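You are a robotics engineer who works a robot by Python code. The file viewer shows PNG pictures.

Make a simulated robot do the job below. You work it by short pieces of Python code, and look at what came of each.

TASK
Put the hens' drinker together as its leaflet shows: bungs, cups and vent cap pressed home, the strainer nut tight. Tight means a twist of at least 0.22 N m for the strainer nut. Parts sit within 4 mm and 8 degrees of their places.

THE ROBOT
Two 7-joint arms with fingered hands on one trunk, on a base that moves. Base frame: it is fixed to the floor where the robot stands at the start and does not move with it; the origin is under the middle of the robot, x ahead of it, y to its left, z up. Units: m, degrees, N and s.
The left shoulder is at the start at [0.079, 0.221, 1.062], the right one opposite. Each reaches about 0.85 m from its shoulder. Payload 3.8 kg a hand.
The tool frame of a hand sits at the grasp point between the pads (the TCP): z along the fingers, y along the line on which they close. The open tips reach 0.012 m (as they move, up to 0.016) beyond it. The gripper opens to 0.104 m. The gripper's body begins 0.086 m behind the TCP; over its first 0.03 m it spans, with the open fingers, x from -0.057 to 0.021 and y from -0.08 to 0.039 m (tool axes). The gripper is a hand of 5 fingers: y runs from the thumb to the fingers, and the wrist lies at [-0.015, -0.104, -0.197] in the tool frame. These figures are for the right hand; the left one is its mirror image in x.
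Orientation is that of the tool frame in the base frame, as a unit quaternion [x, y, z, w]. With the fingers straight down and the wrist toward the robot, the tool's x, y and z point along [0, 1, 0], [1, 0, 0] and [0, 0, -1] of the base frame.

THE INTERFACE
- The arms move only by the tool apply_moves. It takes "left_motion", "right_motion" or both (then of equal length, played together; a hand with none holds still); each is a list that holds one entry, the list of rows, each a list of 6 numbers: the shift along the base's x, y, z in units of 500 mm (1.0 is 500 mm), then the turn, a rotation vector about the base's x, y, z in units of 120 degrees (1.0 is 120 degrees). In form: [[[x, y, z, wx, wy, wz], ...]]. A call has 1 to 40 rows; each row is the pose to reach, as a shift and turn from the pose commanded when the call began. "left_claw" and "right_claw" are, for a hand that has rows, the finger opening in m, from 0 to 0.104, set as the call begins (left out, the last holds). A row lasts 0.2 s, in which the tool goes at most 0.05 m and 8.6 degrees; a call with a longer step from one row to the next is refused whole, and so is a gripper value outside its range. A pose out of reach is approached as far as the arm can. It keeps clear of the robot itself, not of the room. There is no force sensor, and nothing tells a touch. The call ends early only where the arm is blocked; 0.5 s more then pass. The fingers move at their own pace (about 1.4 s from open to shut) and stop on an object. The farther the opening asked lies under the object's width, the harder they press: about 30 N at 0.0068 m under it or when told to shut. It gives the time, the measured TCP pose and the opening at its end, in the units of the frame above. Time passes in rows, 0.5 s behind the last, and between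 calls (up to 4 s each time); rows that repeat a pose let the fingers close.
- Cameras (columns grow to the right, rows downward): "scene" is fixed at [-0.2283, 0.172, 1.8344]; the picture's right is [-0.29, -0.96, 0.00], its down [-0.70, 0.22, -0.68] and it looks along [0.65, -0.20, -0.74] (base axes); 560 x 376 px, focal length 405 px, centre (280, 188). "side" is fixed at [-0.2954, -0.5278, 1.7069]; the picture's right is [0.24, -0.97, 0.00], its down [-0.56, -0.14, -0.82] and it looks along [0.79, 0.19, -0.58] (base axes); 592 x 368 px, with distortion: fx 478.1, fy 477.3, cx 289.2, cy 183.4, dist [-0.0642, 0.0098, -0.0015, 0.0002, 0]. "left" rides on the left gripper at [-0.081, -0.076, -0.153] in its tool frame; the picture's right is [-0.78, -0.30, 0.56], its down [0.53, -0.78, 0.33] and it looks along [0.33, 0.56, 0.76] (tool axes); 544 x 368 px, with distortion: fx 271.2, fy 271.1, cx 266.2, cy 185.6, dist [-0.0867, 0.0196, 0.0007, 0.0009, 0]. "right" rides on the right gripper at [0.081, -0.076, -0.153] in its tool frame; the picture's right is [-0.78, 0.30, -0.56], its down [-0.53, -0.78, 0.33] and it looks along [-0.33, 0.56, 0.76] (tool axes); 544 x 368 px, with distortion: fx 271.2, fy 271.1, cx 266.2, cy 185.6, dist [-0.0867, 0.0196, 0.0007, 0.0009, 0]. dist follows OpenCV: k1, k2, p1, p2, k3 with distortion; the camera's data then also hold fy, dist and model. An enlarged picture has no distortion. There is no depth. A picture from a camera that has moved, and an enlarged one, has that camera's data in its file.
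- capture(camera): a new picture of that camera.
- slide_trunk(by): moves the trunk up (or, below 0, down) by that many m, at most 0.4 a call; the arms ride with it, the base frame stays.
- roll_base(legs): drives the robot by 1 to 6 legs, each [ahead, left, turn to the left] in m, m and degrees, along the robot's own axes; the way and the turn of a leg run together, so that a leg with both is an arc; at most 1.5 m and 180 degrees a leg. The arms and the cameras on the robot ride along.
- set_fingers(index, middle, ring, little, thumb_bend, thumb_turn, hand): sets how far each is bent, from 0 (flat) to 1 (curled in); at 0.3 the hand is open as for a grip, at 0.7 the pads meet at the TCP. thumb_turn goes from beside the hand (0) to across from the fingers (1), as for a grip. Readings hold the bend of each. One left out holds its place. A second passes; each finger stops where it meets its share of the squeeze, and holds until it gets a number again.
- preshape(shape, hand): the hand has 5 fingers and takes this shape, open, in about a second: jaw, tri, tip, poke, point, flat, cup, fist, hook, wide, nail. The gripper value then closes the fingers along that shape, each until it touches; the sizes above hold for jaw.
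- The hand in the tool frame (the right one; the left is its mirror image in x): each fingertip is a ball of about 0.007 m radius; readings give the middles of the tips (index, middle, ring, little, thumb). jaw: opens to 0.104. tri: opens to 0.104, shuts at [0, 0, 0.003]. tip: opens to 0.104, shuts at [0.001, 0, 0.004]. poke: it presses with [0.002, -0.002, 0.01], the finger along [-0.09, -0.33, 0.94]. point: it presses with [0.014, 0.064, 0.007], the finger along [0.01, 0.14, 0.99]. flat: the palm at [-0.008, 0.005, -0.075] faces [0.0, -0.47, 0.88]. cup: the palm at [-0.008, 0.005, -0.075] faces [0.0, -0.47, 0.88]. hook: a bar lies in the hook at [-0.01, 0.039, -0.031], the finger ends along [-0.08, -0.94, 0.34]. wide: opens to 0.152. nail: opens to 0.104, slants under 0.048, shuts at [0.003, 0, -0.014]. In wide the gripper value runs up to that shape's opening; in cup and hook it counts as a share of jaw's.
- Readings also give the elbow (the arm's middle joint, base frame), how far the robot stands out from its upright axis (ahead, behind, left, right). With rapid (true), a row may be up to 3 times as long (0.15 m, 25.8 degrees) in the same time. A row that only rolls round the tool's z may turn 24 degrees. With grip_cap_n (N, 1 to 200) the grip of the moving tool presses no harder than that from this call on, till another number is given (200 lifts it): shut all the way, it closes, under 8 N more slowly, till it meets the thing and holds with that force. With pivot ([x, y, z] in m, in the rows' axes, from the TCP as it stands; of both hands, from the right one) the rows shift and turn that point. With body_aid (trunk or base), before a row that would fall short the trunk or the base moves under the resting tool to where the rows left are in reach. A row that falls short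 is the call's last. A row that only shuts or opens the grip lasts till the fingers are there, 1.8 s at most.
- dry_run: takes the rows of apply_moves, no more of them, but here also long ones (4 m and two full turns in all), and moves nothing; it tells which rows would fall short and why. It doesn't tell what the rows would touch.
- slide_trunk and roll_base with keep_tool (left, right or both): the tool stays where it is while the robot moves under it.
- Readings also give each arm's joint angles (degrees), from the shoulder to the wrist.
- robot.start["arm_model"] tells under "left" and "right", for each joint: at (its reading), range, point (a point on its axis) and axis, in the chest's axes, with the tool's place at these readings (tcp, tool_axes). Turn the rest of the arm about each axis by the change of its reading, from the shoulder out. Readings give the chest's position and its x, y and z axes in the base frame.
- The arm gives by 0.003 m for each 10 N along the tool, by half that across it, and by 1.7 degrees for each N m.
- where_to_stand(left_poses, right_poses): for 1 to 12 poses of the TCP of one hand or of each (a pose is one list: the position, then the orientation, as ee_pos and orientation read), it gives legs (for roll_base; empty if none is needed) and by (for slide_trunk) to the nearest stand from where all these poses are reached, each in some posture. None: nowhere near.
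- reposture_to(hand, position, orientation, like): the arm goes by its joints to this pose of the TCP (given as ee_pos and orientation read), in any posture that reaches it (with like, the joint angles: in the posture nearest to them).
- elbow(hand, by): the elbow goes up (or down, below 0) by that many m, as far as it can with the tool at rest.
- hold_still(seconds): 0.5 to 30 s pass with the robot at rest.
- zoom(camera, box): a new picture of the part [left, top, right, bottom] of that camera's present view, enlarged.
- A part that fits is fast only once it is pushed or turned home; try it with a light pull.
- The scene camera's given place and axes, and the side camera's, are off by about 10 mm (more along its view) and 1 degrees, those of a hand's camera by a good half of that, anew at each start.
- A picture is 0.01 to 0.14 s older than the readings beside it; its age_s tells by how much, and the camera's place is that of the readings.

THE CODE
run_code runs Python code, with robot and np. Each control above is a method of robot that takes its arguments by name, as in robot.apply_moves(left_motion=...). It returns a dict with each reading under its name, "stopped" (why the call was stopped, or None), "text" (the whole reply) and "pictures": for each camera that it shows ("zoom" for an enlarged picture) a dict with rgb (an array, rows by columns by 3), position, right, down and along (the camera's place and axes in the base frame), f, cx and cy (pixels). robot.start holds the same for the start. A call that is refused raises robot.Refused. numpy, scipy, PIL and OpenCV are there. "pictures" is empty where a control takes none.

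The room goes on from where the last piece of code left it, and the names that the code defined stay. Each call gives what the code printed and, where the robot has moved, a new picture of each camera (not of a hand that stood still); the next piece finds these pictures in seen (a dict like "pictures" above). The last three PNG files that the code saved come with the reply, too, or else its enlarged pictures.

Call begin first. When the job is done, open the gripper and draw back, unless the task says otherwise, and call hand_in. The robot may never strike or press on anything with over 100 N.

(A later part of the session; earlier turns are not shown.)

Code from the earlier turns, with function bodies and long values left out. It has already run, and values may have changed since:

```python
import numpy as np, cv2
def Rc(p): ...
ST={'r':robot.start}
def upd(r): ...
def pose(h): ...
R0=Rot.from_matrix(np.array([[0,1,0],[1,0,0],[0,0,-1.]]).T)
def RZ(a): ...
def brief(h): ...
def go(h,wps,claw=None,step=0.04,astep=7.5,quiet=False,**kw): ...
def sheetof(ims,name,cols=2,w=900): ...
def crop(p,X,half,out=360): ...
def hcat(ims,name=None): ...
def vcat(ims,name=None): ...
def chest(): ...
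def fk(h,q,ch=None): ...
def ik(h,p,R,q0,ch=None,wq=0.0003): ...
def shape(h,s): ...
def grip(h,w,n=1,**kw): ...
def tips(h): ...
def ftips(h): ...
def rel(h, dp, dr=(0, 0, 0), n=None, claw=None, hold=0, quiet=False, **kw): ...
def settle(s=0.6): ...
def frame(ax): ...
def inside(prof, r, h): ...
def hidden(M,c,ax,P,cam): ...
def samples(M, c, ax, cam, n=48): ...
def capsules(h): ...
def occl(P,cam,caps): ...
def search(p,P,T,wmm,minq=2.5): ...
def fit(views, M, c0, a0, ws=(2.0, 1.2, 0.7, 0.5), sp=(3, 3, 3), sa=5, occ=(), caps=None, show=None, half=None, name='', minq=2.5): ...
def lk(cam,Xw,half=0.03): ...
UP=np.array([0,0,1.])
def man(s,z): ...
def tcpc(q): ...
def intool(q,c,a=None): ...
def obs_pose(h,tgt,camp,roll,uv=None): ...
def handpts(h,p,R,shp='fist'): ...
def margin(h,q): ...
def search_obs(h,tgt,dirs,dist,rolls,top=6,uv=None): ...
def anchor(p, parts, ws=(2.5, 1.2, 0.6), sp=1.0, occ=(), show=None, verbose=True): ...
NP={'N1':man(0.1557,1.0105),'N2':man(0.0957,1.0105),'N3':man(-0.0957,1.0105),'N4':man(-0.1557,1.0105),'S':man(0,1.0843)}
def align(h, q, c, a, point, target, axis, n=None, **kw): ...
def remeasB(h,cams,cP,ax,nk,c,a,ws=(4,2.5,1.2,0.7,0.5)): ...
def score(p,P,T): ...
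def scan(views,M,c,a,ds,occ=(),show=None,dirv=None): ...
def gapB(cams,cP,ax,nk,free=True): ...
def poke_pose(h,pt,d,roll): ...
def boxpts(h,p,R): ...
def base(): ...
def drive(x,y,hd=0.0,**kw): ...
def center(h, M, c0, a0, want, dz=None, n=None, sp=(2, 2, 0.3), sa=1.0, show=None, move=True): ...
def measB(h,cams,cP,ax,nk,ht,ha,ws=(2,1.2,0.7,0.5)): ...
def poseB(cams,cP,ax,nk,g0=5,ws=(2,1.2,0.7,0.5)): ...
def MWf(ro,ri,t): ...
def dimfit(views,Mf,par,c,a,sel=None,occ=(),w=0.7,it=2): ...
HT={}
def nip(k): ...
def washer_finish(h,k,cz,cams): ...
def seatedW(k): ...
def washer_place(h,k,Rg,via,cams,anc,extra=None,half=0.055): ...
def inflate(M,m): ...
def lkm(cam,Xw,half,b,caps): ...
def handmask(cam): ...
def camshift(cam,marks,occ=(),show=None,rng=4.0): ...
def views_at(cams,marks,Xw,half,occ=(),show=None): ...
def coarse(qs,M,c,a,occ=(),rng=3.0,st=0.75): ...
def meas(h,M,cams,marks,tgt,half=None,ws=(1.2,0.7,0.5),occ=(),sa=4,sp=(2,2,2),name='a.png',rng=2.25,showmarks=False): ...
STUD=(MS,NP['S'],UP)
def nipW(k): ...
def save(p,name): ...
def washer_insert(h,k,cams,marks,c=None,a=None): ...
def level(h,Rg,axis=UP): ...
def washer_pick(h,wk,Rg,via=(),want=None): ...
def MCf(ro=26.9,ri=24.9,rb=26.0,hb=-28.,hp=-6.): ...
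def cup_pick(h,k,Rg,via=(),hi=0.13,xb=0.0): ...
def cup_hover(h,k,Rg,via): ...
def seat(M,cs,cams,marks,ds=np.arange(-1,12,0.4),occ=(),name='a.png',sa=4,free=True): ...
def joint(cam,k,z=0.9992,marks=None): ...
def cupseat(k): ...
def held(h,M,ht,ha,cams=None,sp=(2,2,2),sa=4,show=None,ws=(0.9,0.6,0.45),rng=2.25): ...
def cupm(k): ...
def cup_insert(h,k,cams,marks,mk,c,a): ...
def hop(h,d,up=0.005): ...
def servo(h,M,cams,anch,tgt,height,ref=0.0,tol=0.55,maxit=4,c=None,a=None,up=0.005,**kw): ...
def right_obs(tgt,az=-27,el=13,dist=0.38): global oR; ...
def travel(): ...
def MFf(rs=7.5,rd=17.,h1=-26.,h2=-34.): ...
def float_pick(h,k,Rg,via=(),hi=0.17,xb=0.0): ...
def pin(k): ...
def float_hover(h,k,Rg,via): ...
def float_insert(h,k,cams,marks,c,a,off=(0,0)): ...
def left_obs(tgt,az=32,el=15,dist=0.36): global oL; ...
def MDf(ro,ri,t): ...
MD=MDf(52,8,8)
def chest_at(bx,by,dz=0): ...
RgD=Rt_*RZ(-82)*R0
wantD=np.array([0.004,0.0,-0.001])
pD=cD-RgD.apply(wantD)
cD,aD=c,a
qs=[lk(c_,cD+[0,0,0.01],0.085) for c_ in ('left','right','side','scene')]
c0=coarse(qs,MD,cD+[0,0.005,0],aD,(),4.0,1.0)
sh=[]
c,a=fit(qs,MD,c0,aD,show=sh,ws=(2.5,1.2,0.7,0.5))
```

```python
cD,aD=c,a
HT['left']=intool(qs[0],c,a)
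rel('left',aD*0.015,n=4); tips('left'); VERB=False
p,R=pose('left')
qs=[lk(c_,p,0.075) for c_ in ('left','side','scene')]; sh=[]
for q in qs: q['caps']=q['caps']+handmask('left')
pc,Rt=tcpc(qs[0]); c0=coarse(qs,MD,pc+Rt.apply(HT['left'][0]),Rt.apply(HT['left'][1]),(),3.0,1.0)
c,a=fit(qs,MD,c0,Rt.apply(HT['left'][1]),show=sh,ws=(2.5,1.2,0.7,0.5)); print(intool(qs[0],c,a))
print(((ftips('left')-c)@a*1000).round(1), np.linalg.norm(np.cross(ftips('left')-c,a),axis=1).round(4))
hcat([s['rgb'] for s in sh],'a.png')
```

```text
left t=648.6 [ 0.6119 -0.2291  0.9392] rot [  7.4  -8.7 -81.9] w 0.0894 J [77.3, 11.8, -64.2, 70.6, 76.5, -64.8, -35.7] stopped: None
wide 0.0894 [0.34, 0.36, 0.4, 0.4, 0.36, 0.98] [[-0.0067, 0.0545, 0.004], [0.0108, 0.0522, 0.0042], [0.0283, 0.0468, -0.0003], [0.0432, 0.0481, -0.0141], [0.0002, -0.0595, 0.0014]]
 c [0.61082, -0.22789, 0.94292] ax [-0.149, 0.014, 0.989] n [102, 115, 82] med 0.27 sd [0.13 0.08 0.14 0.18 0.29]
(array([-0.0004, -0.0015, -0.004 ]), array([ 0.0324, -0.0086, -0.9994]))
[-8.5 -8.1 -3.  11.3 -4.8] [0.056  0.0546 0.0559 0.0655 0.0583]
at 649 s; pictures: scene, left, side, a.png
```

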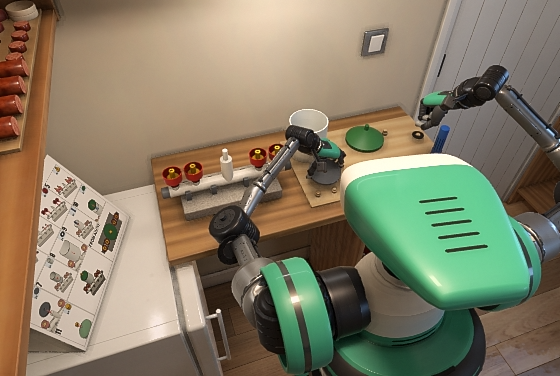

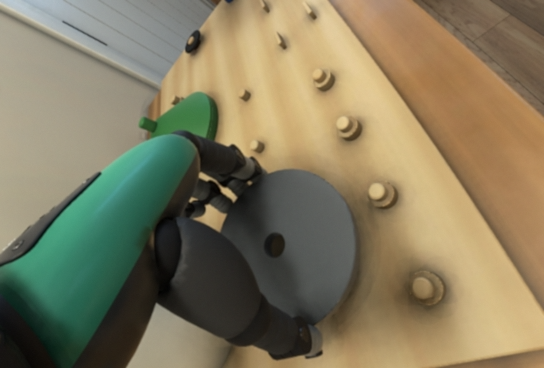

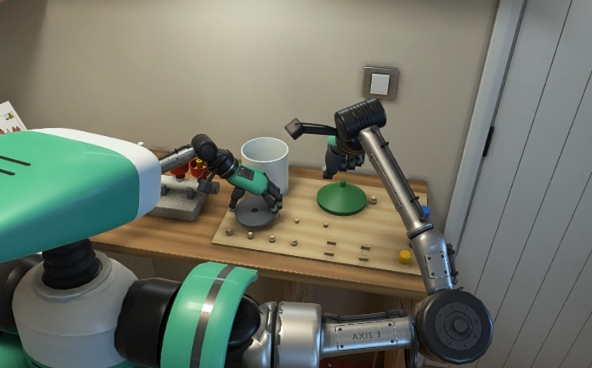

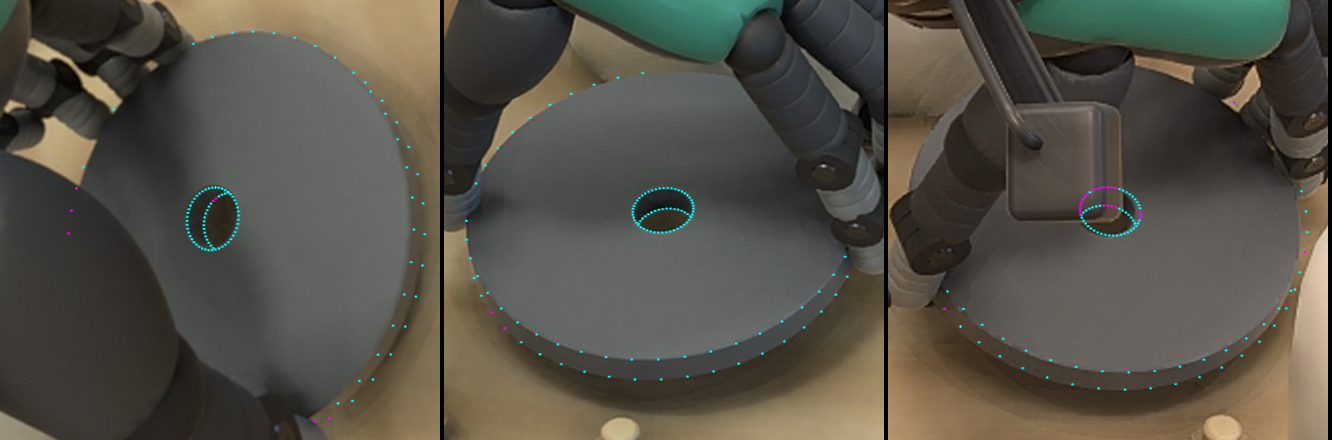

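```python
HT['left']=intool(qs[0],c,a)
p,R=pose('left'); S_=NP['S']
Rg=level('left',RZ(-35)*R0); pT=S_+[0,0,0.008+0.02]-Rg.apply(HT['left'][0])
go('left',[(p+aD*0.08,R,0.015),(np.r_[0.585,-0.215,1.12],level('left',RZ(-75)*R0),0.02),(pT+[-0.01,-0.05,0.03],Rg,0.025)],astep=4); tips('left')
go('left',[(pT+[0,0,0.02],Rg,0.015),(pT,Rg,0.008)]); tips('left')
right_obs(S_+[0,0,0.0],az=-40,el=8,dist=0.38)
cams=('left','right','side','scene'); marks=[STUD,cupm('N1'),cupm('N2'),cupm('N3'),cupm('N4')]
qa,c,a=meas('left',MD,cams,marks,S_,rng=3,showmarks=True)
```

```text
left t=653.6 [0.6303 0.0275 1.1375] rot [  2.   -0.3 -34.8] w 0.0914 J [92.2, 39.5, -52.7, 82.8, 76.6, -86.7, 2.6] stopped: None
wide 0.0914 [0.34, 0.37, 0.4, 0.4, 0.35, 0.98] [[-0.0053, 0.053, 0.0043], [0.0106, 0.0497, 0.0036], [0.0283, 0.0468, -0.0003], [0.0432, 0.0481, -0.0141], [0.0006, -0.0618, 0.0006]]
left t=655.5 [0.6366 0.0772 1.1103] rot [  2.    0.2 -34.8] w 0.0915 J [88.1, 44.2, -50.8, 81.6, 77.8, -84.8, -4.0] stopped: None
wide 0.0915 [0.34, 0.37, 0.4, 0.4, 0.35, 0.98] [[-0.0053, 0.053, 0.0043], [0.0106, 0.0497, 0.0036], [0.0283, 0.0468, -0.0003], [0.0432, 0.0481, -0.0141], [0.001, -0.0623, -0.0002]]
0 m13 az-40 el8 roll-55 [ 0.5309 -0.1151  1.1175] [ 72.  47. -61. 131.  25. -44.  32.] zmin 1.080 near 0.201 elbow [ 0.28 -0.56  1.08] turn 62
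right t=658.9 [ 0.5318 -0.1144  1.1175] rot [ -1.9 -51.3  50.8] w 0.0956 J [77.7, 48.9, -67.0, 130.5, 23.5, -41.8, 37.4] stopped: None
 shift right [ 1.85  0.27 -0.65] n [136, 150, 166, 176, 175] med 0.27
 c [0.63627, 0.07828, 1.1112] ax [-0.0, -0.034, 0.999] n [106, 91, 96, 102] med 0.14 sd [0.08 0.05 0.09 0.14 0.12]
 in tool [ 0.39 -1.72 -1.48] part-target mm [-0.46  0.23 26.9 ] tilt [-0. -2.]
at 659 s; pictures: scene, right, left, side, a.png
```

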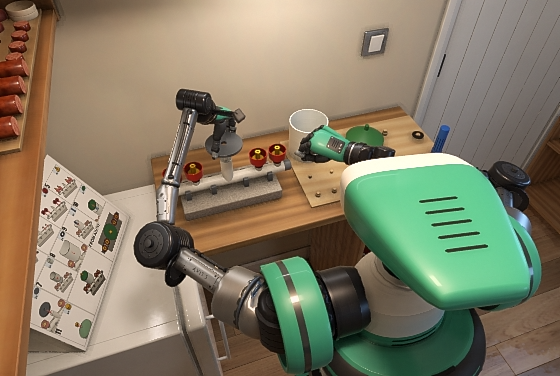

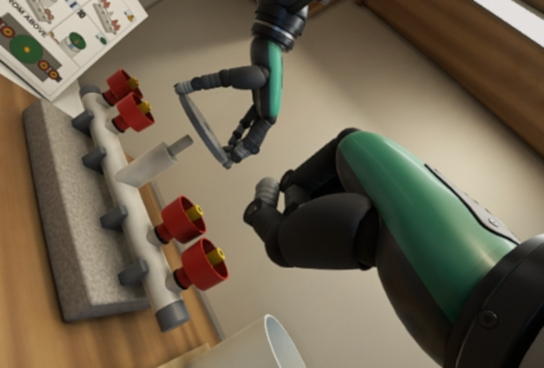

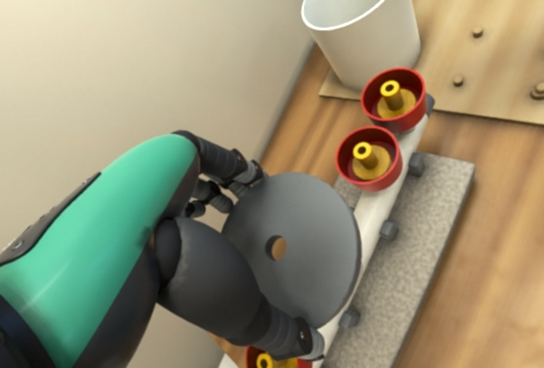

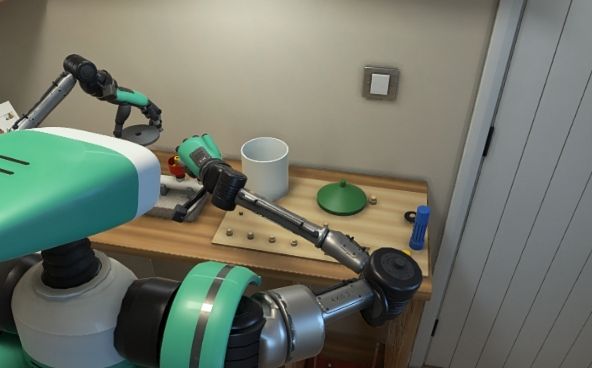

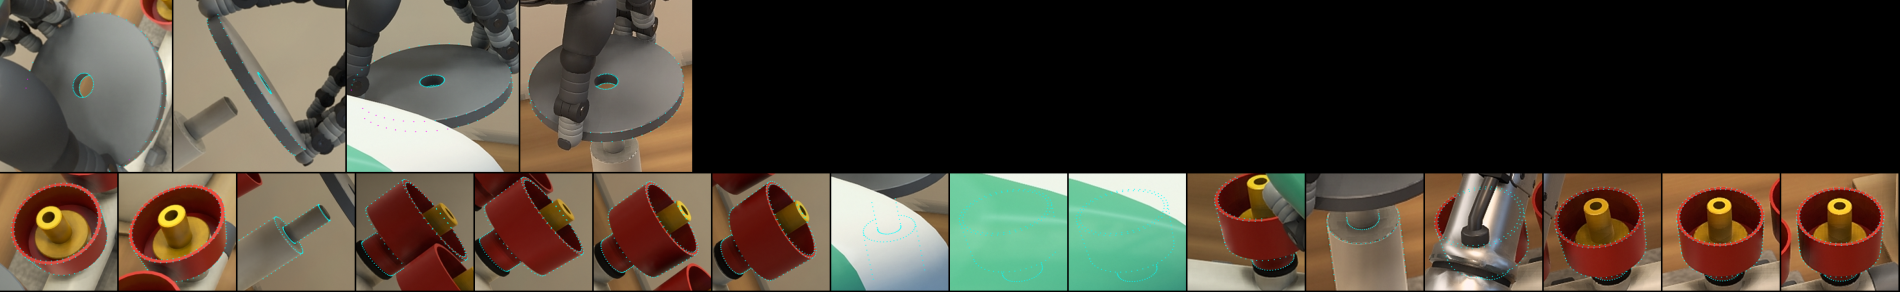

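```python
cams=('left','right','scene'); marks=[STUD,cupm('N2'),cupm('N3'),cupm('N4')]
align('left',qa[0],c,a,c-a*0.008,S_+[0,0,0.004],UP); tips('left')
qa,c,a=meas('left',MD,cams,marks,S_,rng=3)
c,a,e=servo('left',MD,cams,marks,S_,3.0,ref=-8,maxit=2,tol=0.5,c=c,a=a); tips('left')
q=lk('right',S_,0.03); save(crop(q,S_,0.03,600),'b.png')
```

```text
move mm [  0.46  -0.28 -14.86] deg [-1.97  0.01  0.  ]
left t=660.0 [0.6377 0.0762 1.0944] rot [ -0.2  -0.5 -35. ] w 0.0915 J [84.9, 45.6, -49.9, 82.9, 78.8, -82.0, -4.1] stopped: None
wide 0.0915 [0.34, 0.37, 0.4, 0.4, 0.35, 0.98] [[-0.0053, 0.053, 0.0043], [0.0101, 0.0513, 0.0044], [0.0283, 0.0468, -0.0003], [0.0432, 0.0481, -0.0141], [0.0016, -0.0609, 0.0004]]
 c [0.63684, 0.07868, 1.09583] ax [-0.006, 0.001, 1.0] n [104, 98, 103] med 0.12 sd [0.07 0.05 0.07 0.14 0.14]
 in tool [ 0.79 -1.87 -2.08] part-target mm [ 0.11  0.63 11.53] tilt [-0.3  0.1]
 c [0.63648, 0.07768, 1.09462] ax [-0.015, -0.023, 1.0] n [105, 108, 103] med 0.15 sd [0.08 0.06 0.06 0.15 0.1 ]
 in tool [ 0.69 -1.73 -0.9 ] part-target mm [-0.25 -0.37 10.32] tilt [-0.9 -1.3]
  servo error [-0.13 -0.19 -0.68]
wide 0.0923 [0.33, 0.37, 0.4, 0.4, 0.35, 0.98] [[-0.0053, 0.053, 0.0043], [0.0097, 0.0499, 0.0038], [0.0283, 0.0468, -0.0003], [0.0432, 0.0481, -0.0141], [0.0, -0.0615, 0.001]]
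at 661 s; pictures: scene, left, side, a.png, b.png
```

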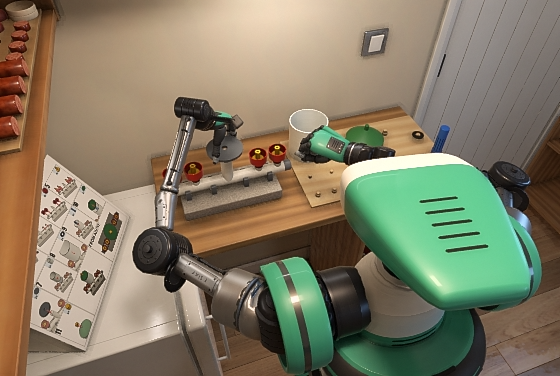

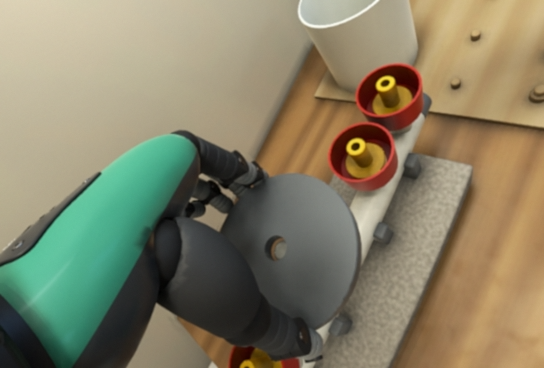

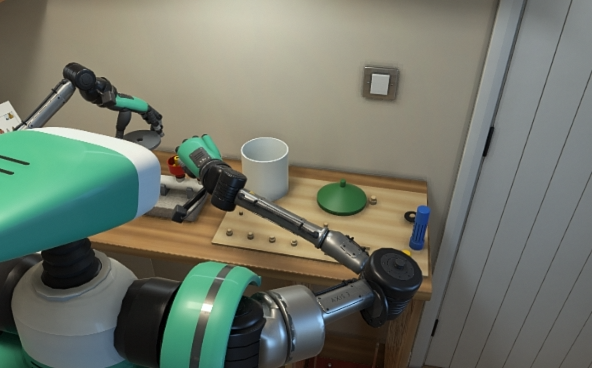

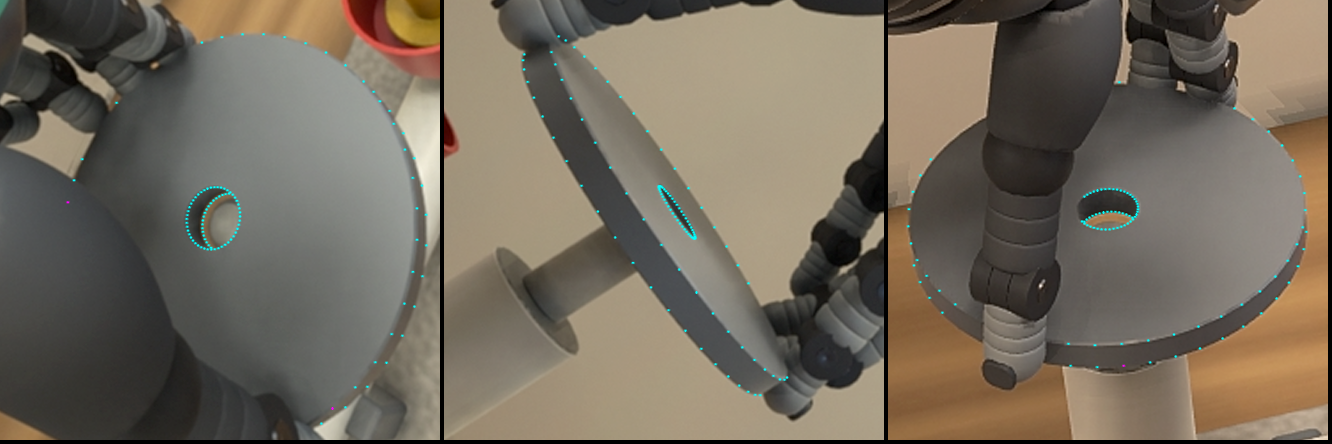

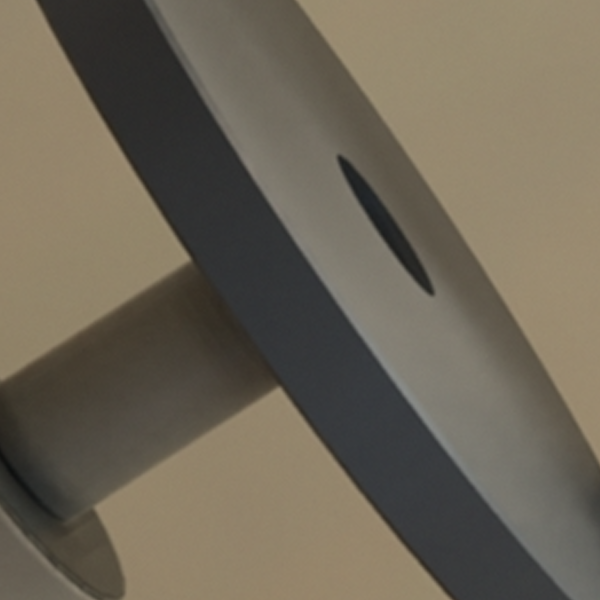

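```python
rel('left',[0.0001,0.0001,-0.014],n=6); tips('left')
qa,c,a=meas('left',MD,cams,marks,S_,rng=3)
if (c[2]-S_[2])<-0.001 and np.degrees(np.linalg.norm(a[:2]))<4:
    d=np.r_[(S_-c)[:2]*0.5,1.0605-c[2]]; rel('left',d,n=7); tips('left')
    qa,c,a=meas('left',MD,cams,marks,S_,rng=3,name='b.png')
```

```text
left t=662.6 [0.6372 0.0757 1.0797] rot [ -0.2  -0.5 -35. ] w 0.0923 J [84.5, 47.0, -51.8, 83.9, 79.6, -79.8, -3.8] stopped: None
wide 0.0923 [0.33, 0.37, 0.4, 0.4, 0.35, 0.98] [[-0.0053, 0.053, 0.0043], [0.0097, 0.0499, 0.0038], [0.0283, 0.0468, -0.0003], [0.0432, 0.0481, -0.0141], [0.0, -0.0615, 0.001]]
 c [0.63633, 0.07863, 1.08087] ax [-0.016, -0.025, 1.0] n [64, 87, 69] med 0.12 sd [0.08 0.07 0.06 0.11 0.09]
 in tool [ 0.6  -1.92 -1.39] part-target mm [-0.4   0.58 -3.43] tilt [-0.9 -1.4]
left t=664.4 [0.6366 0.076  1.0583] rot [ -0.2  -0.5 -35. ] w 0.092 J [81.9, 47.7, -52.0, 85.3, 78.9, -77.6, -3.7] stopped: None
wide 0.092 [0.34, 0.37, 0.4, 0.4, 0.35, 0.98] [[-0.0053, 0.053, 0.0043], [0.0104, 0.0505, 0.0035], [0.0283, 0.0468, -0.0003], [0.0432, 0.0481, -0.0141], [0.0004, -0.0609, 0.0006]]
 c [0.63629, 0.0779, 1.06051] ax [-0.008, -0.009, 1.0] n [66, 86, 73] med 0.15 sd [0.1  0.08 0.07 0.11 0.1 ]
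 in tool [ 0.39 -2.17 -1.72] part-target mm [ -0.44  -0.15 -23.79] tilt [-0.5 -0.5]
at 664 s; pictures: scene, left, side, a.png, b.png
```

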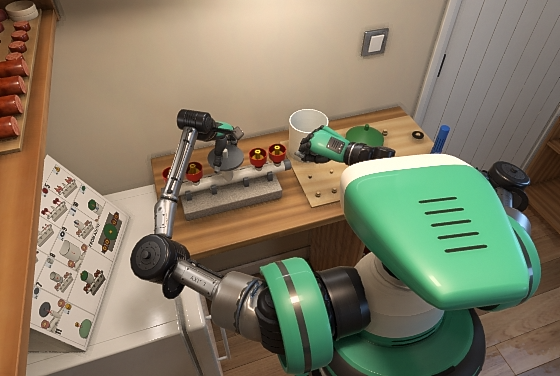

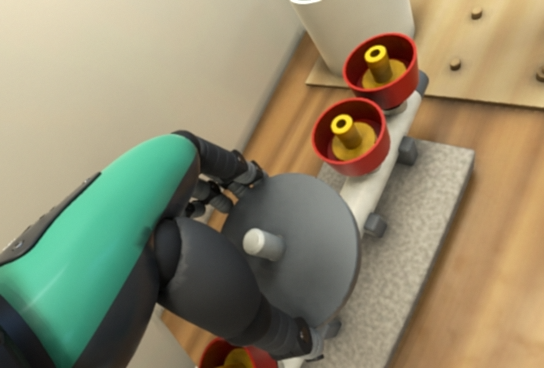

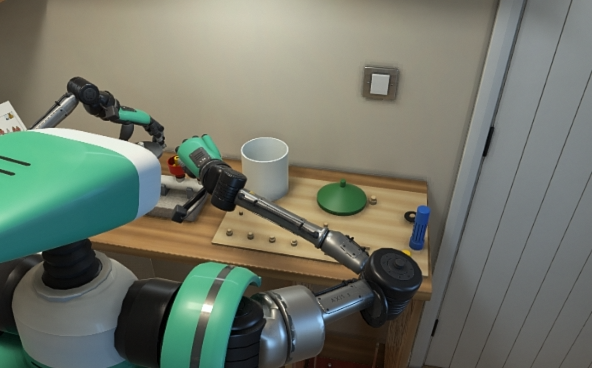

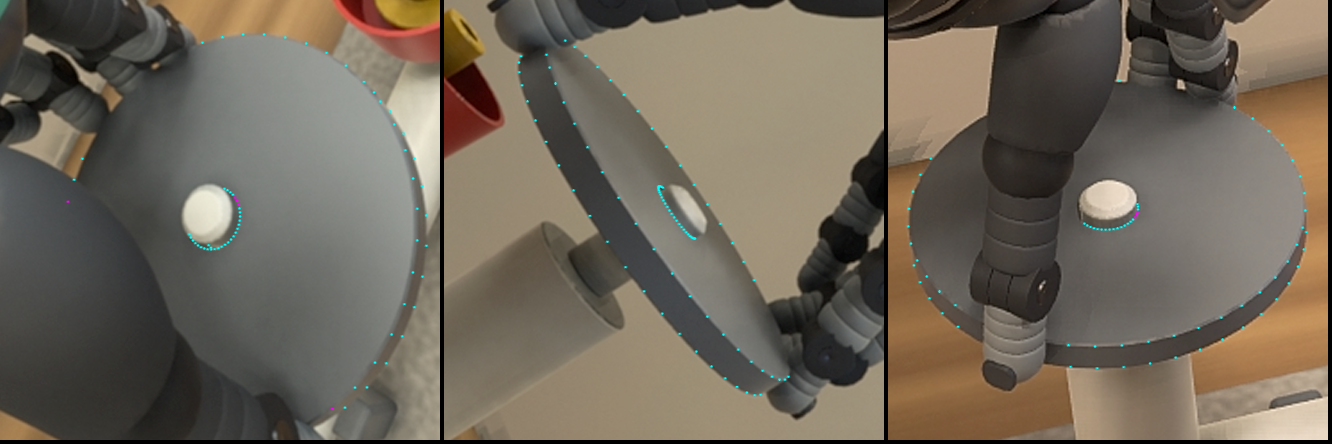

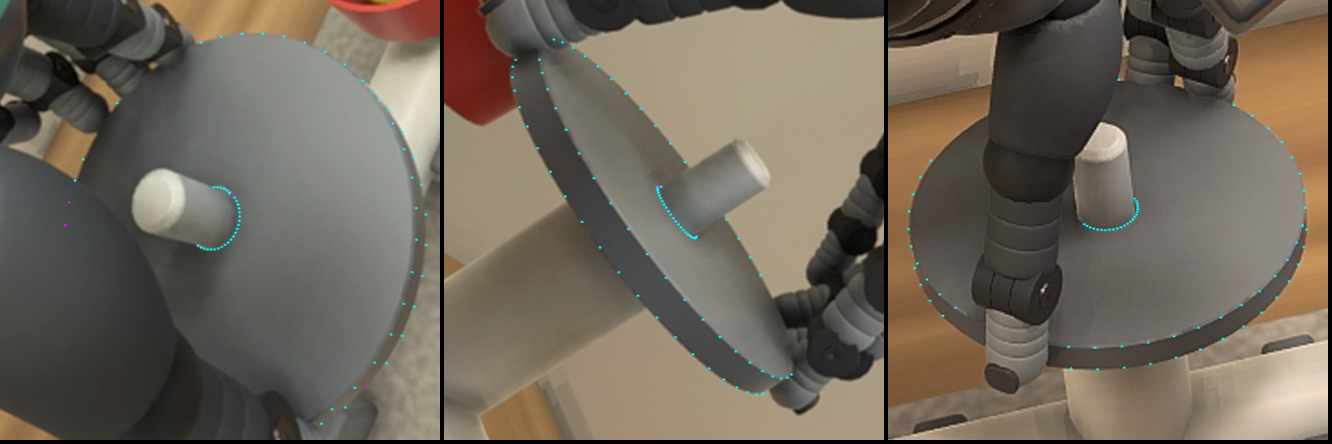

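```python
rel('left',[0.0003,0,-0.001],n=2); grip('left',0.12); tips('left'); rel('left',[0,0,0.06],n=5)
c,a=seat(MD,np.r_[S_[:2],1.0593],cams,marks,ds=np.arange(-3,4,0.4)); cDs=c
```

```text
left t=664.8 [0.6367 0.076  1.0582] rot [ -0.2  -0.6 -35. ] w 0.092 J [81.8, 47.7, -52.0, 85.2, 78.9, -77.5, -3.8] stopped: None
wide 0.1205 [0.27, 0.26, 0.25, 0.21, 0.04, 0.98] [[-0.0063, 0.0671, -0.0021], [0.011, 0.0667, -0.0002], [0.0286, 0.0666, -0.0038], [0.0431, 0.0654, -0.0253], [0.0002, -0.0673, -0.0029]]
left t=668.1 [0.639  0.0754 1.1184] rot [ -0.1  -0.4 -35. ] w 0.119 J [88.8, 44.2, -50.4, 80.4, 79.7, -84.5, -4.1] stopped: None
 scan best 0.60 mm, score 1.11 (median 0.61)
 c [0.63614, 0.07813, 1.06033] ax [-0.006, -0.003, 1.0] n [87, 97, 97] med 0.16 sd [0.09 0.07 0.07 0.08 0.14]
  off seat mm [-0.59  0.08  1.03] tilt [-0.4 -0.2]
at 668 s; pictures: scene, left, side, a.png
```

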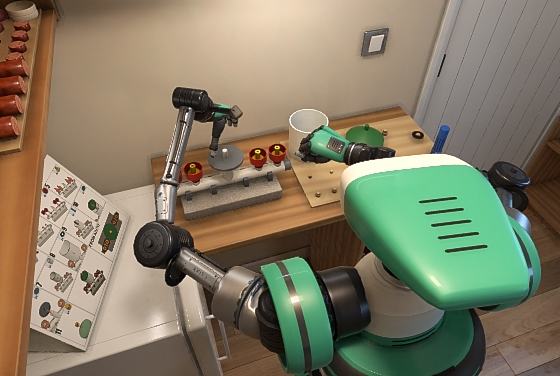

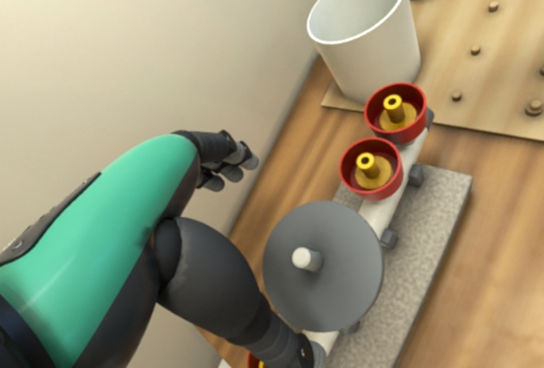

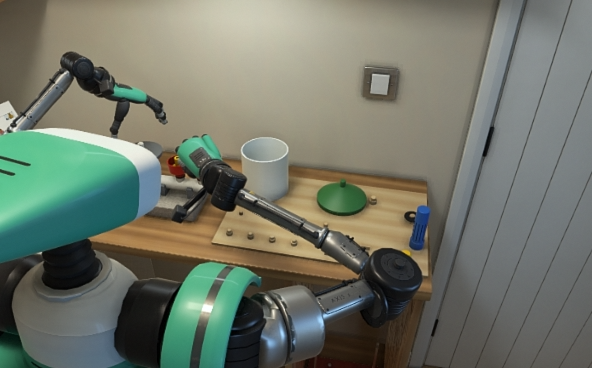

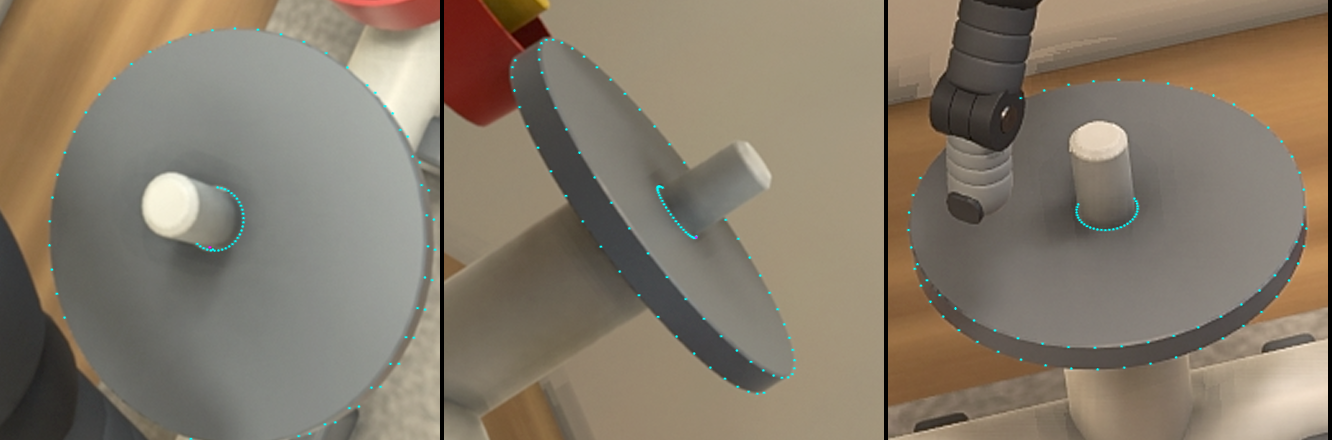

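```python
q0=ST['r']['left_joint angles']
for P_ in ([0.56,0.02,1.17],):
  for yaw in range(-140,81,20):
    q,ep,er=ik('left',np.array(P_),RZ(yaw)*R0,q0); print(P_,yaw,q,round(ep,4),round(er,1),margin('left',q),fk('left',q)[2][3].round(3))
o=search_obs('right',np.array([0.56,0.02,1.24]),[(-30,0),(-45,0),(-60,0),(-45,8)],0.40,[-55,-75,-35],top=8)
```

```text
[0.56, 0.02, 1.17] -140 [ 130.   17. -129.   41.  164. -115. -114.] 0.0038 1.6 0.0 [0.325 0.142 1.301]
[0.56, 0.02, 1.17] -120 [ 117.   29.  -89.   50.  136. -110.  -84.] 0.0 0.0 5.0 [0.328 0.195 1.254]
[0.56, 0.02, 1.17] -100 [113.  37. -80.  64. 128. -99. -62.] 0.0 0.0 16.0 [0.315 0.232 1.235]
[0.56, 0.02, 1.17] -80 [110.  44. -74.  76. 119. -89. -41.] 0.0 0.0 26.0 [0.297 0.261 1.221]
[0.56, 0.02, 1.17] -60 [110.  50. -73.  87. 110. -82. -18.] 0.0 0.0 33.0 [0.277 0.284 1.217]
[0.56, 0.02, 1.17] -40 [113.  52. -76.  95.  99. -78.   6.] 0.0 0.0 37.0 [0.267 0.291 1.224]
[0.56, 0.02, 1.17] -20 [118.  52. -82. 101.  89. -80.  31.] 0.0 0.0 35.0 [0.263 0.291 1.238]
[0.56, 0.02, 1.17] 0 [125.  49. -89. 103.  83. -85.  54.] 0.0 0.0 30.0 [0.264 0.28  1.262]
[0.56, 0.02, 1.17] 20 [132.  43. -98. 101.  82. -92.  74.] 0.0 0.0 23.0 [0.269 0.257 1.292]
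[0.56, 0.02, 1.17] 40 [ 139.   35. -108.   96.   87.  -98.   93.] 0.0 0.0 17.0 [0.271 0.223 1.325]
[0.56, 0.02, 1.17] 60 [ 143.   26. -117.   88.   96. -103.  108.] 0.0 0.0 12.0 [0.275 0.183 1.349]
[0.56, 0.02, 1.17] 80 [ 145.   16. -125.   77.  106. -108.  121.] 0.0 0.0 7.0 [0.281 0.136 1.364]
0 m23 az-60 el0 roll-55 [ 0.5153 -0.2173  1.2443] [ 64.  61. -30. 121. 109. -34. -37.] zmin 1.201 near 0.220 elbow [ 0.22 -0.61  1.1 ] turn 21
1 m23 az-60 el0 roll-35 [ 0.5124 -0.2156  1.2167] [ 56.  60. -27. 121. 110. -32. -23.] zmin 1.180 near 0.220 elbow [ 0.21 -0.61  1.08] turn 28
2 m22 az-60 el0 roll-75 [ 0.5098 -0.2141  1.2714] [ 72.  62. -34. 122. 108. -34. -50.] zmin 1.226 near 0.220 elbow [ 0.22 -0.61  1.12] turn 30
3 m12 az-45 el8 roll-75 [ 0.4556 -0.1885  1.3028] [ 98.  59. -45. 132.  77. -52.  -3.] zmin 1.264 near 0.220 elbow [ 0.24 -0.6   1.19] turn 21
4 m10 az-45 el8 roll-55 [ 0.4574 -0.1956  1.276 ] [ 91.  64. -44. 134.  76. -46.  14.] zmin 1.239 near 0.220 elbow [ 0.22 -0.62  1.17] turn 5
5 m6 az-45 el8 roll-35 [ 0.4523 -0.196   1.2486] [ 86.  70. -45. 138.  73. -40.  35.] zmin 1.218 near 0.220 elbow [ 0.2  -0.63  1.16] turn 20
6 m2 az-45 el0 roll-75 [ 0.451  -0.1932  1.2714] [ 91.  70. -49. 142.  62. -36.   8.] zmin 1.226 near 0.220 elbow [ 0.2  -0.63  1.17] turn 22
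7 m1 az-45 el0 roll-55 [ 0.4554 -0.1976  1.2443] [ 86.  75. -51. 143.  57. -29.  28.] zmin 1.201 near 0.220 elbow [ 0.18 -0.64  1.16] turn 9
at 668 s; pictures: none, as the robot has not moved
```

```python
oR=o[0]
go('right',[(oR[4]+[-0.02,-0.02,0.0],oR[5]),(oR[4],oR[5],0.02)])
go('left',[([0.62,0.08,1.16],None),([0.45,0.2,1.16],RZ(-20)*R0)]); shape('left','tri')
HP=np.array([0.56,0.02,1.17]); HC=HP+[0,0,0.06]
bg=lk('right',HC,0.10)
go('left',[(HP,RZ(-20)*R0)],claw=0.042); tips('left')
q=lk('right',HC,0.10)
hcat([bg['rgb'],q['rgb']],'a.png')
def sf(h,**k): r=upd(robot.set_fingers(hand=h,**k)); return r
TRJ=[]
for b_ in (0.0,0.15,0.3,0.4,0.5,0.6,0.7,0.8,0.9):
    r=sf('left',index=b_,middle=b_,thumb_bend=min(b_,0.3) if b_>0.65 else b_); tips('left'); TRJ.append((b_,r['left_bend'],r['left_fingertips']))
```

```text
right t=670.1 [ 0.514  -0.2174  1.2464] rot [ 10.  -59.7  67.2] w 0.0956 J [90.3, 71.2, -60.1, 121.0, 129.3, -23.0, -49.4] stopped: None
left t=672.2 [0.4467 0.2    1.1627] rot [  0.3  -0.3 -20. ] w 0.119 J [83.0, 88.5, -39.4, 115.7, 99.8, -85.9, 9.9] stopped: None
left t=675.0 [0.5597 0.0197 1.1697] rot [  0.2  -0.2 -19.8] w 0.0408 J [94.2, 45.3, -50.6, 101.0, 74.1, -95.4, 28.5] stopped: None
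tri 0.0408 [0.54, 0.54, 0.95, 0.96, 0.55, 1.0] [[-0.0083, 0.0275, 0.0035], [0.0085, 0.0281, 0.004], [0.0251, -0.0064, -0.0545], [0.0361, -0.0079, -0.0626], [0.0004, -0.0281, 0.0028]]
fingers 0.1005 [0.36, 0.36, 0.95, 0.96, 0.34, 1.0] [[-0.0078, 0.0524, 0.0032], [0.0112, 0.0508, 0.0055], [0.0251, -0.0064, -0.0545], [0.0361, -0.0079, -0.0626], [0.0055, -0.0621, 0.0002]]
fingers 0.1283 [0.22, 0.18, 0.95, 0.96, 0.23, 1.0] [[-0.0086, 0.0727, -0.0054], [0.0113, 0.0787, -0.0007], [0.0251, -0.0064, -0.0545], [0.0361, -0.0079, -0.0626], [0.0058, -0.0698, -0.0032]]
fingers 0.1105 [0.26, 0.3, 0.95, 0.96, 0.3, 0.98] [[-0.0066, 0.0656, 0.0004], [0.0112, 0.0596, 0.0048], [0.0251, -0.0064, -0.0545], [0.0361, -0.0079, -0.0626], [0.0052, -0.0597, 0.001]]
fingers 0.0807 [0.38, 0.4, 0.95, 0.96, 0.41, 1.0] [[-0.0054, 0.0491, 0.0035], [0.0113, 0.0461, 0.0042], [0.0251, -0.0064, -0.0545], [0.0361, -0.0079, -0.0626], [0.0033, -0.0475, 0.0033]]
fingers 0.0526 [0.49, 0.5, 0.95, 0.96, 0.49, 1.0] [[-0.0065, 0.0345, 0.0045], [0.0108, 0.033, 0.0048], [0.0251, -0.0064, -0.0545], [0.0361, -0.0079, -0.0626], [0.0014, -0.033, 0.0027]]
fingers 0.0272 [0.59, 0.59, 0.95, 0.96, 0.6, 1.0] [[-0.0054, 0.0196, 0.0051], [0.0112, 0.021, 0.0049], [0.0251, -0.0064, -0.0545], [0.0361, -0.0079, -0.0626], [-0.0015, -0.0212, 0.0035]]
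fingers 0.0478 [0.66, 0.67, 0.95, 0.96, 0.35, 1.0] [[-0.0061, 0.0097, 0.0045], [0.0126, 0.0098, 0.0054], [0.0251, -0.0064, -0.0545], [0.0361, -0.0079, -0.0626], [0.0041, -0.0507, 0.0025]]
fingers 0.0408 [0.75, 0.76, 0.95, 0.96, 0.34, 1.0] [[-0.0057, -0.0037, -0.0023], [0.0103, -0.0043, -0.0044], [0.0251, -0.0064, -0.0545], [0.0361, -0.0079, -0.0626], [0.0047, -0.0593, 0.0015]]
fingers 0.0351 [0.79, 0.82, 0.95, 0.96, 0.34, 1.0] [[-0.0042, -0.0112, -0.0108], [0.0093, -0.0165, -0.0183], [0.0251, -0.0064, -0.0545], [0.0361, -0.0079, -0.0626], [0.0047, -0.0593, 0.0015]]
at 686 s; pictures: scene, right, left, side, a.png
```

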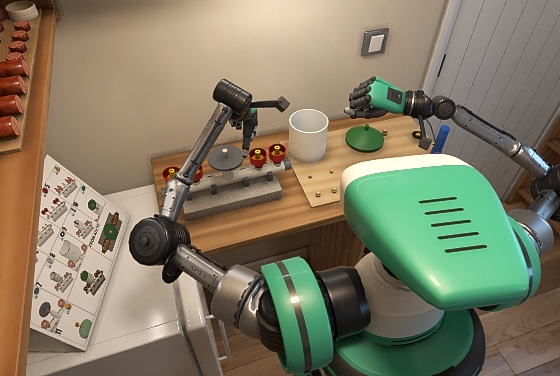

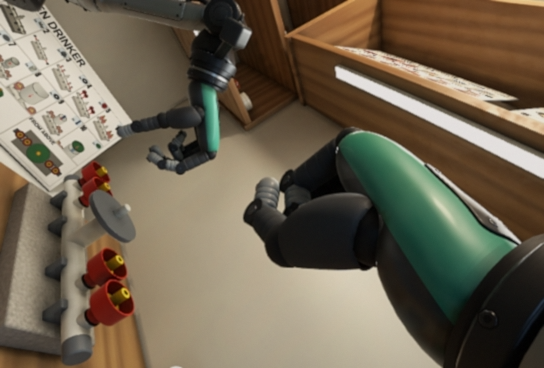

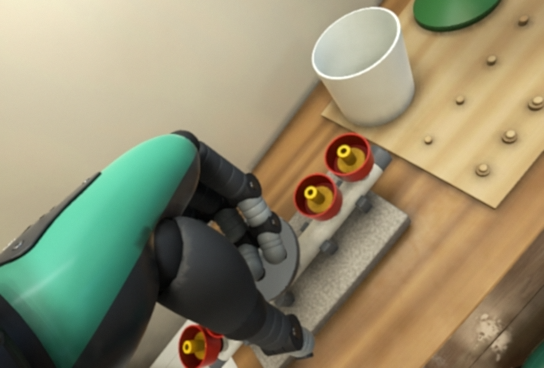

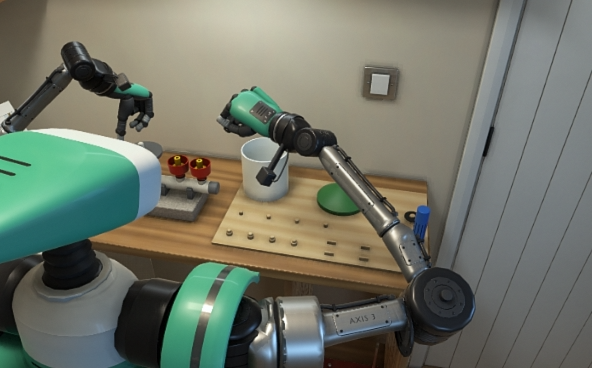

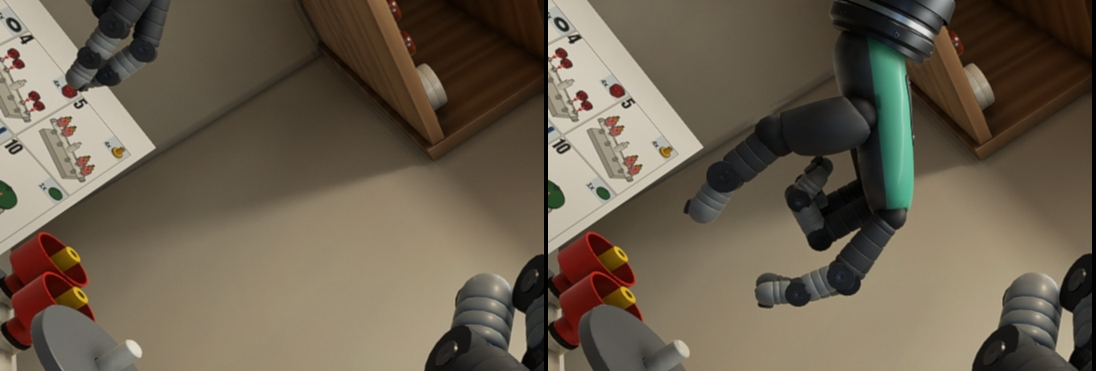

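```python
SIL={'A':[],'B':[]}
cfg={'A':dict(index=0.54,middle=0.54,thumb_bend=0.55,ring=1.0,little=1.0),'B':dict(index=0.64,middle=0.64,thumb_bend=0.42,ring=1.0,little=1.0)}
def shoot(k):
    q=lk('right',HC,0.10); p,R=pose('left'); SIL[k].append((q,p,R,np.array(ST['r']['left_fingertips'])))
sf('left',**cfg['A']); sf('left',**cfg['A']); tips('left')
for yaw in range(-100,61,20):
    go('left',[(HP,RZ(yaw)*R0)],quiet=True); shoot('A')
brief('left')
sf('left',**cfg['B']); sf('left',**cfg['B']); tips('left')
for yaw in range(60,-101,-20):
    go('left',[(HP,RZ(yaw)*R0)],quiet=True); shoot('B')
go('left',[(HP,RZ(-20)*R0)])
sheetof([s[0] for s in SIL['A']],'a.png',3,544)
```

```text
fingers 0.0402 [0.54, 0.6, 1.0, 1.0, 0.56, 1.0] [[-0.0058, 0.0271, 0.0036], [0.0121, 0.0203, 0.0038], [0.0248, -0.0099, -0.062], [0.0368, -0.0098, -0.0668], [-0.0004, -0.0285, 0.003]]
left t=699.5 [0.5608 0.0202 1.1704] rot [ 0.3  0.2 59.9] w 0.0404 J [127.7, 29.9, -95.8, 88.0, 80.7, -115.8, 107.4] stopped: None
fingers 0.0444 [0.64, 0.64, 1.0, 1.0, 0.43, 1.0] [[-0.0061, 0.0151, 0.0041], [0.0107, 0.0148, 0.0034], [0.0248, -0.0099, -0.062], [0.0368, -0.0098, -0.0668], [0.0023, -0.0439, 0.0033]]
left t=712.9 [0.56   0.0198 1.1707] rot [ -0.2   0.1 -20. ] w 0.0444 J [124.8, 53.1, -91.3, 101.0, 92.8, -75.0, 30.5] stopped: None
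at 713 s; pictures: scene, left, side, a.png
```

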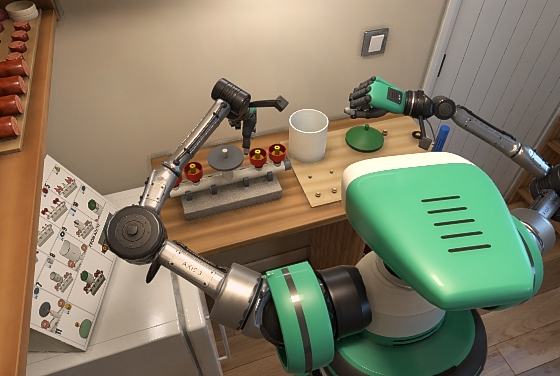

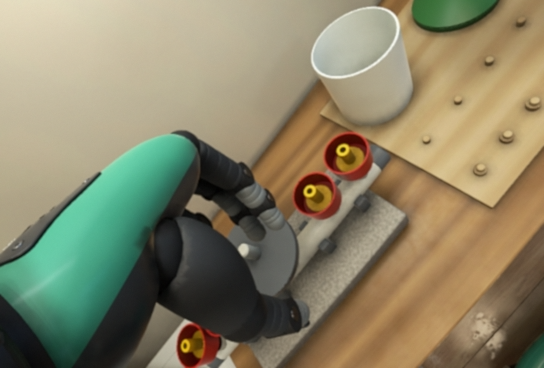

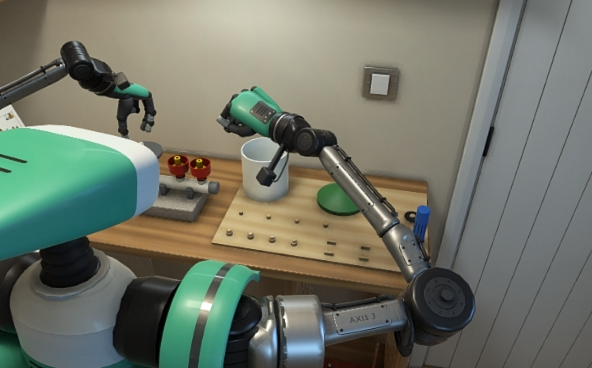

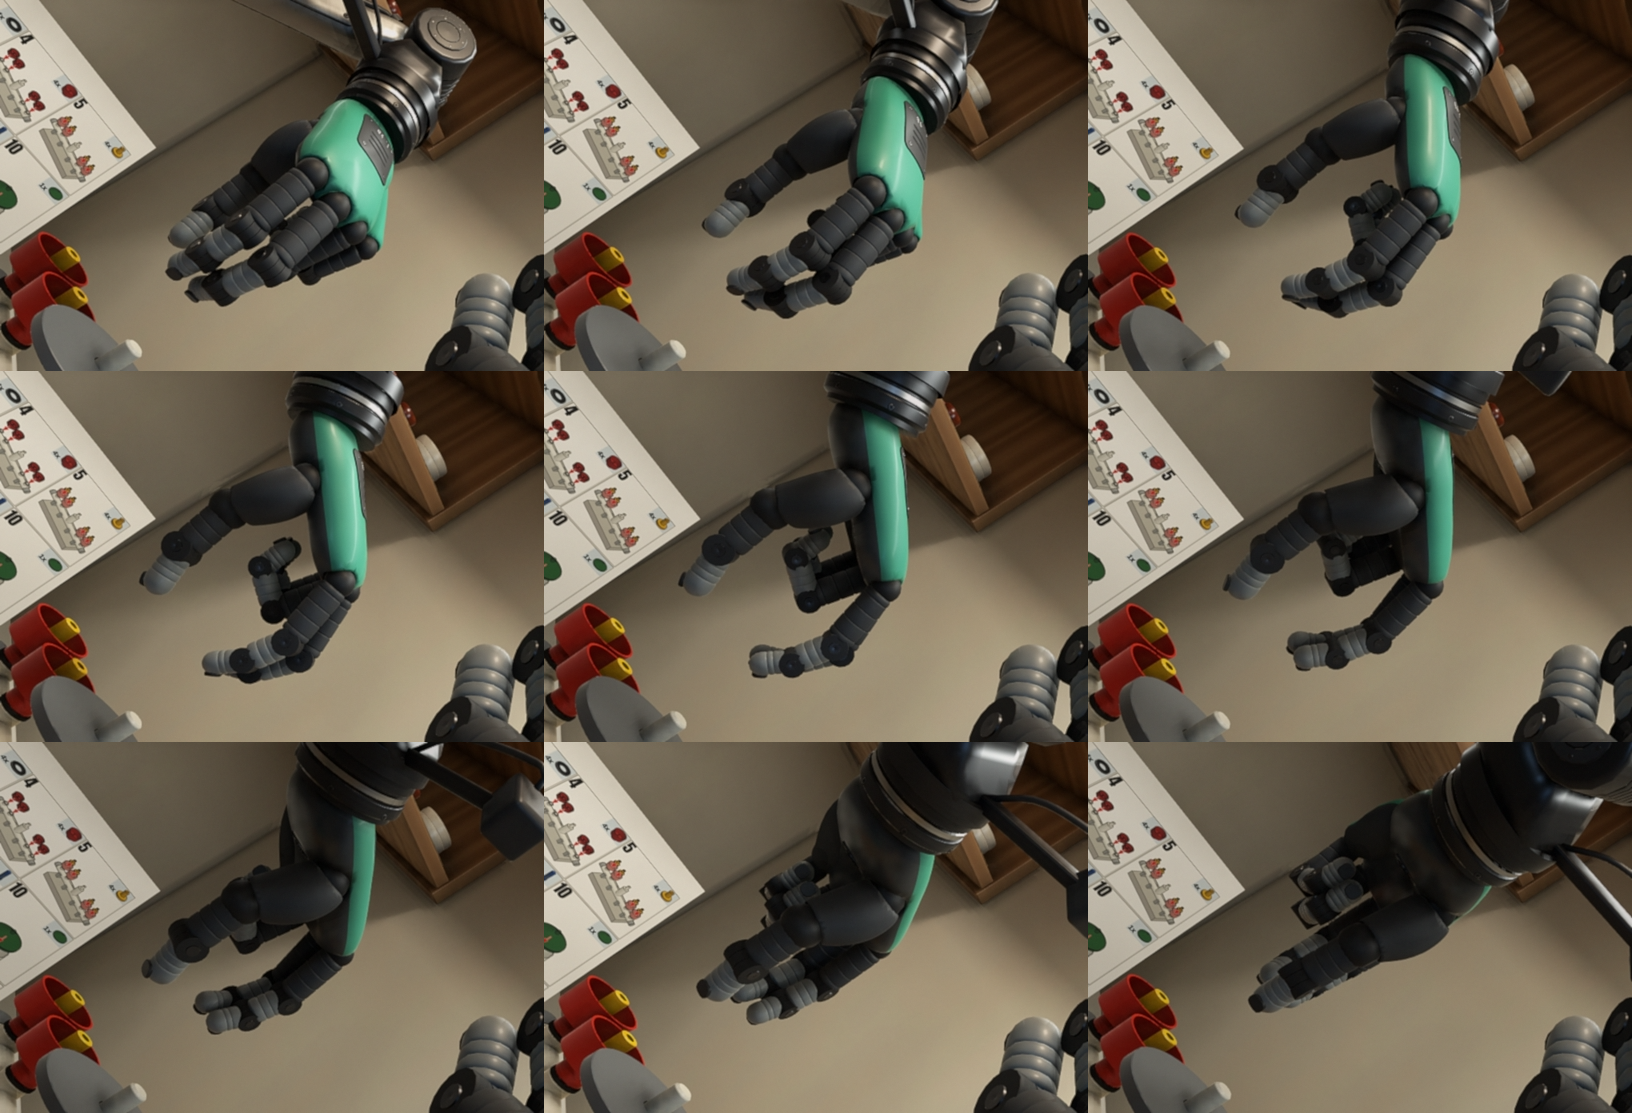

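```python
def seg(q):
    A=cv2.GaussianBlur(q['rgb'].astype(np.float32),(0,0),0.8)+6; B_=cv2.GaussianBlur(bg['rgb'].astype(np.float32),(0,0),0.8)+6
    if A.shape!=B_.shape: B_=cv2.resize(B_,A.shape[1::-1])
    L=np.log(A/B_); L-=np.median(L[250:360,150:420].reshape(-1,3),axis=0)
    l=L.mean(2); ch=np.abs(L-l[...,None]).max(2)
    m=((l<-0.36)|(l>0.35)|(ch>0.075)).astype(np.uint8)
    m=cv2.morphologyEx(m,cv2.MORPH_CLOSE,np.ones((5,5),np.uint8)); m=cv2.morphologyEx(m,cv2.MORPH_OPEN,np.ones((3,3),np.uint8))
    return m
print(bg['cx'],bg['cy'],[ (round(s[0]['cx'],1),round(s[0]['cy'],1)) for s in SIL['A']][:3])
gx=np.arange(-0.05,0.0751,0.0015);gy=np.arange(-0.125,0.065,0.0015);gz=np.arange(-0.145,0.015,0.0015)
G=np.stack(np.meshgrid(gx,gy,gz,indexing='ij'),-1).reshape(-1,3)
HULL={}
for k in 'AB':
    keep=np.arange(len(G)); ms=[]
    for q,p,R,ft in SIL[k]:
        m=seg(q); ms.append(np.dstack([m*255]*3)); Xw=p+R.apply(G[keep]); c_=(Xw-q['position'])@Rc(q)
        u=np.round(q['f']*c_[:,0]/c_[:,2]+q['cx']).astype(int); v=np.round(q['f']*c_[:,1]/c_[:,2]+q['cy']).astype(int)
        ins=(u>=0)&(u<m.shape[1])&(v>=0)&(v<m.shape[0]); ok=~ins; ok[ins]=m[v[ins],u[ins]]>0; keep=keep[ok]
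    HULL[k]=G[keep]; print(k,len(keep),G[keep].min(0),G[keep].max(0))
    if k=='A': sheetof([{'rgb':m} for m in ms],'a.png',3,400)
def hull_img(P):
    ims=[]
    for i,j,rng_ in ((1,2,(-0.13,0.07)),(0,2,(-0.07,0.09))):
        im=np.full((int(0.17*3000),int((rng_[1]-rng_[0])*3000),3),255,np.uint8)
        for x in np.arange(-0.14,0.1,0.01):
            cv2.line(im,(int((x-rng_[0])*3000),0),(int((x-rng_[0])*3000),999),(0,0,255) if abs(x)<1e-6 else (220,220,220)); cv2.line(im,(0,int((x+0.15)*3000)),(999,int((x+0.15)*3000)),(0,0,255) if abs(x)<1e-6 or abs(x+0.1)<1e-6 else (220,220,220))
        for p_ in np.unique(P[:,[i,j]],axis=0): cv2.circle(im,(int((p_[0]-rng_[0])*3000),int((p_[1]+0.15)*3000)),2,(60,60,60),-1)
        ims.append(im)
    return hcat(ims)
vcat([hull_img(HULL['A']),hull_img(HULL['B'])],'b.png')
```

```text
481.3 294.3 [(481.3, 294.6), (480.9, 294.2), (480.6, 295.2)]
A 129753 [-0.029 -0.125 -0.145] [0.0745 0.058  0.0095]
B 131219 [-0.0245 -0.125  -0.145 ] [0.0745 0.0505 0.0095]
at 713 s; pictures: a.png, b.png
```

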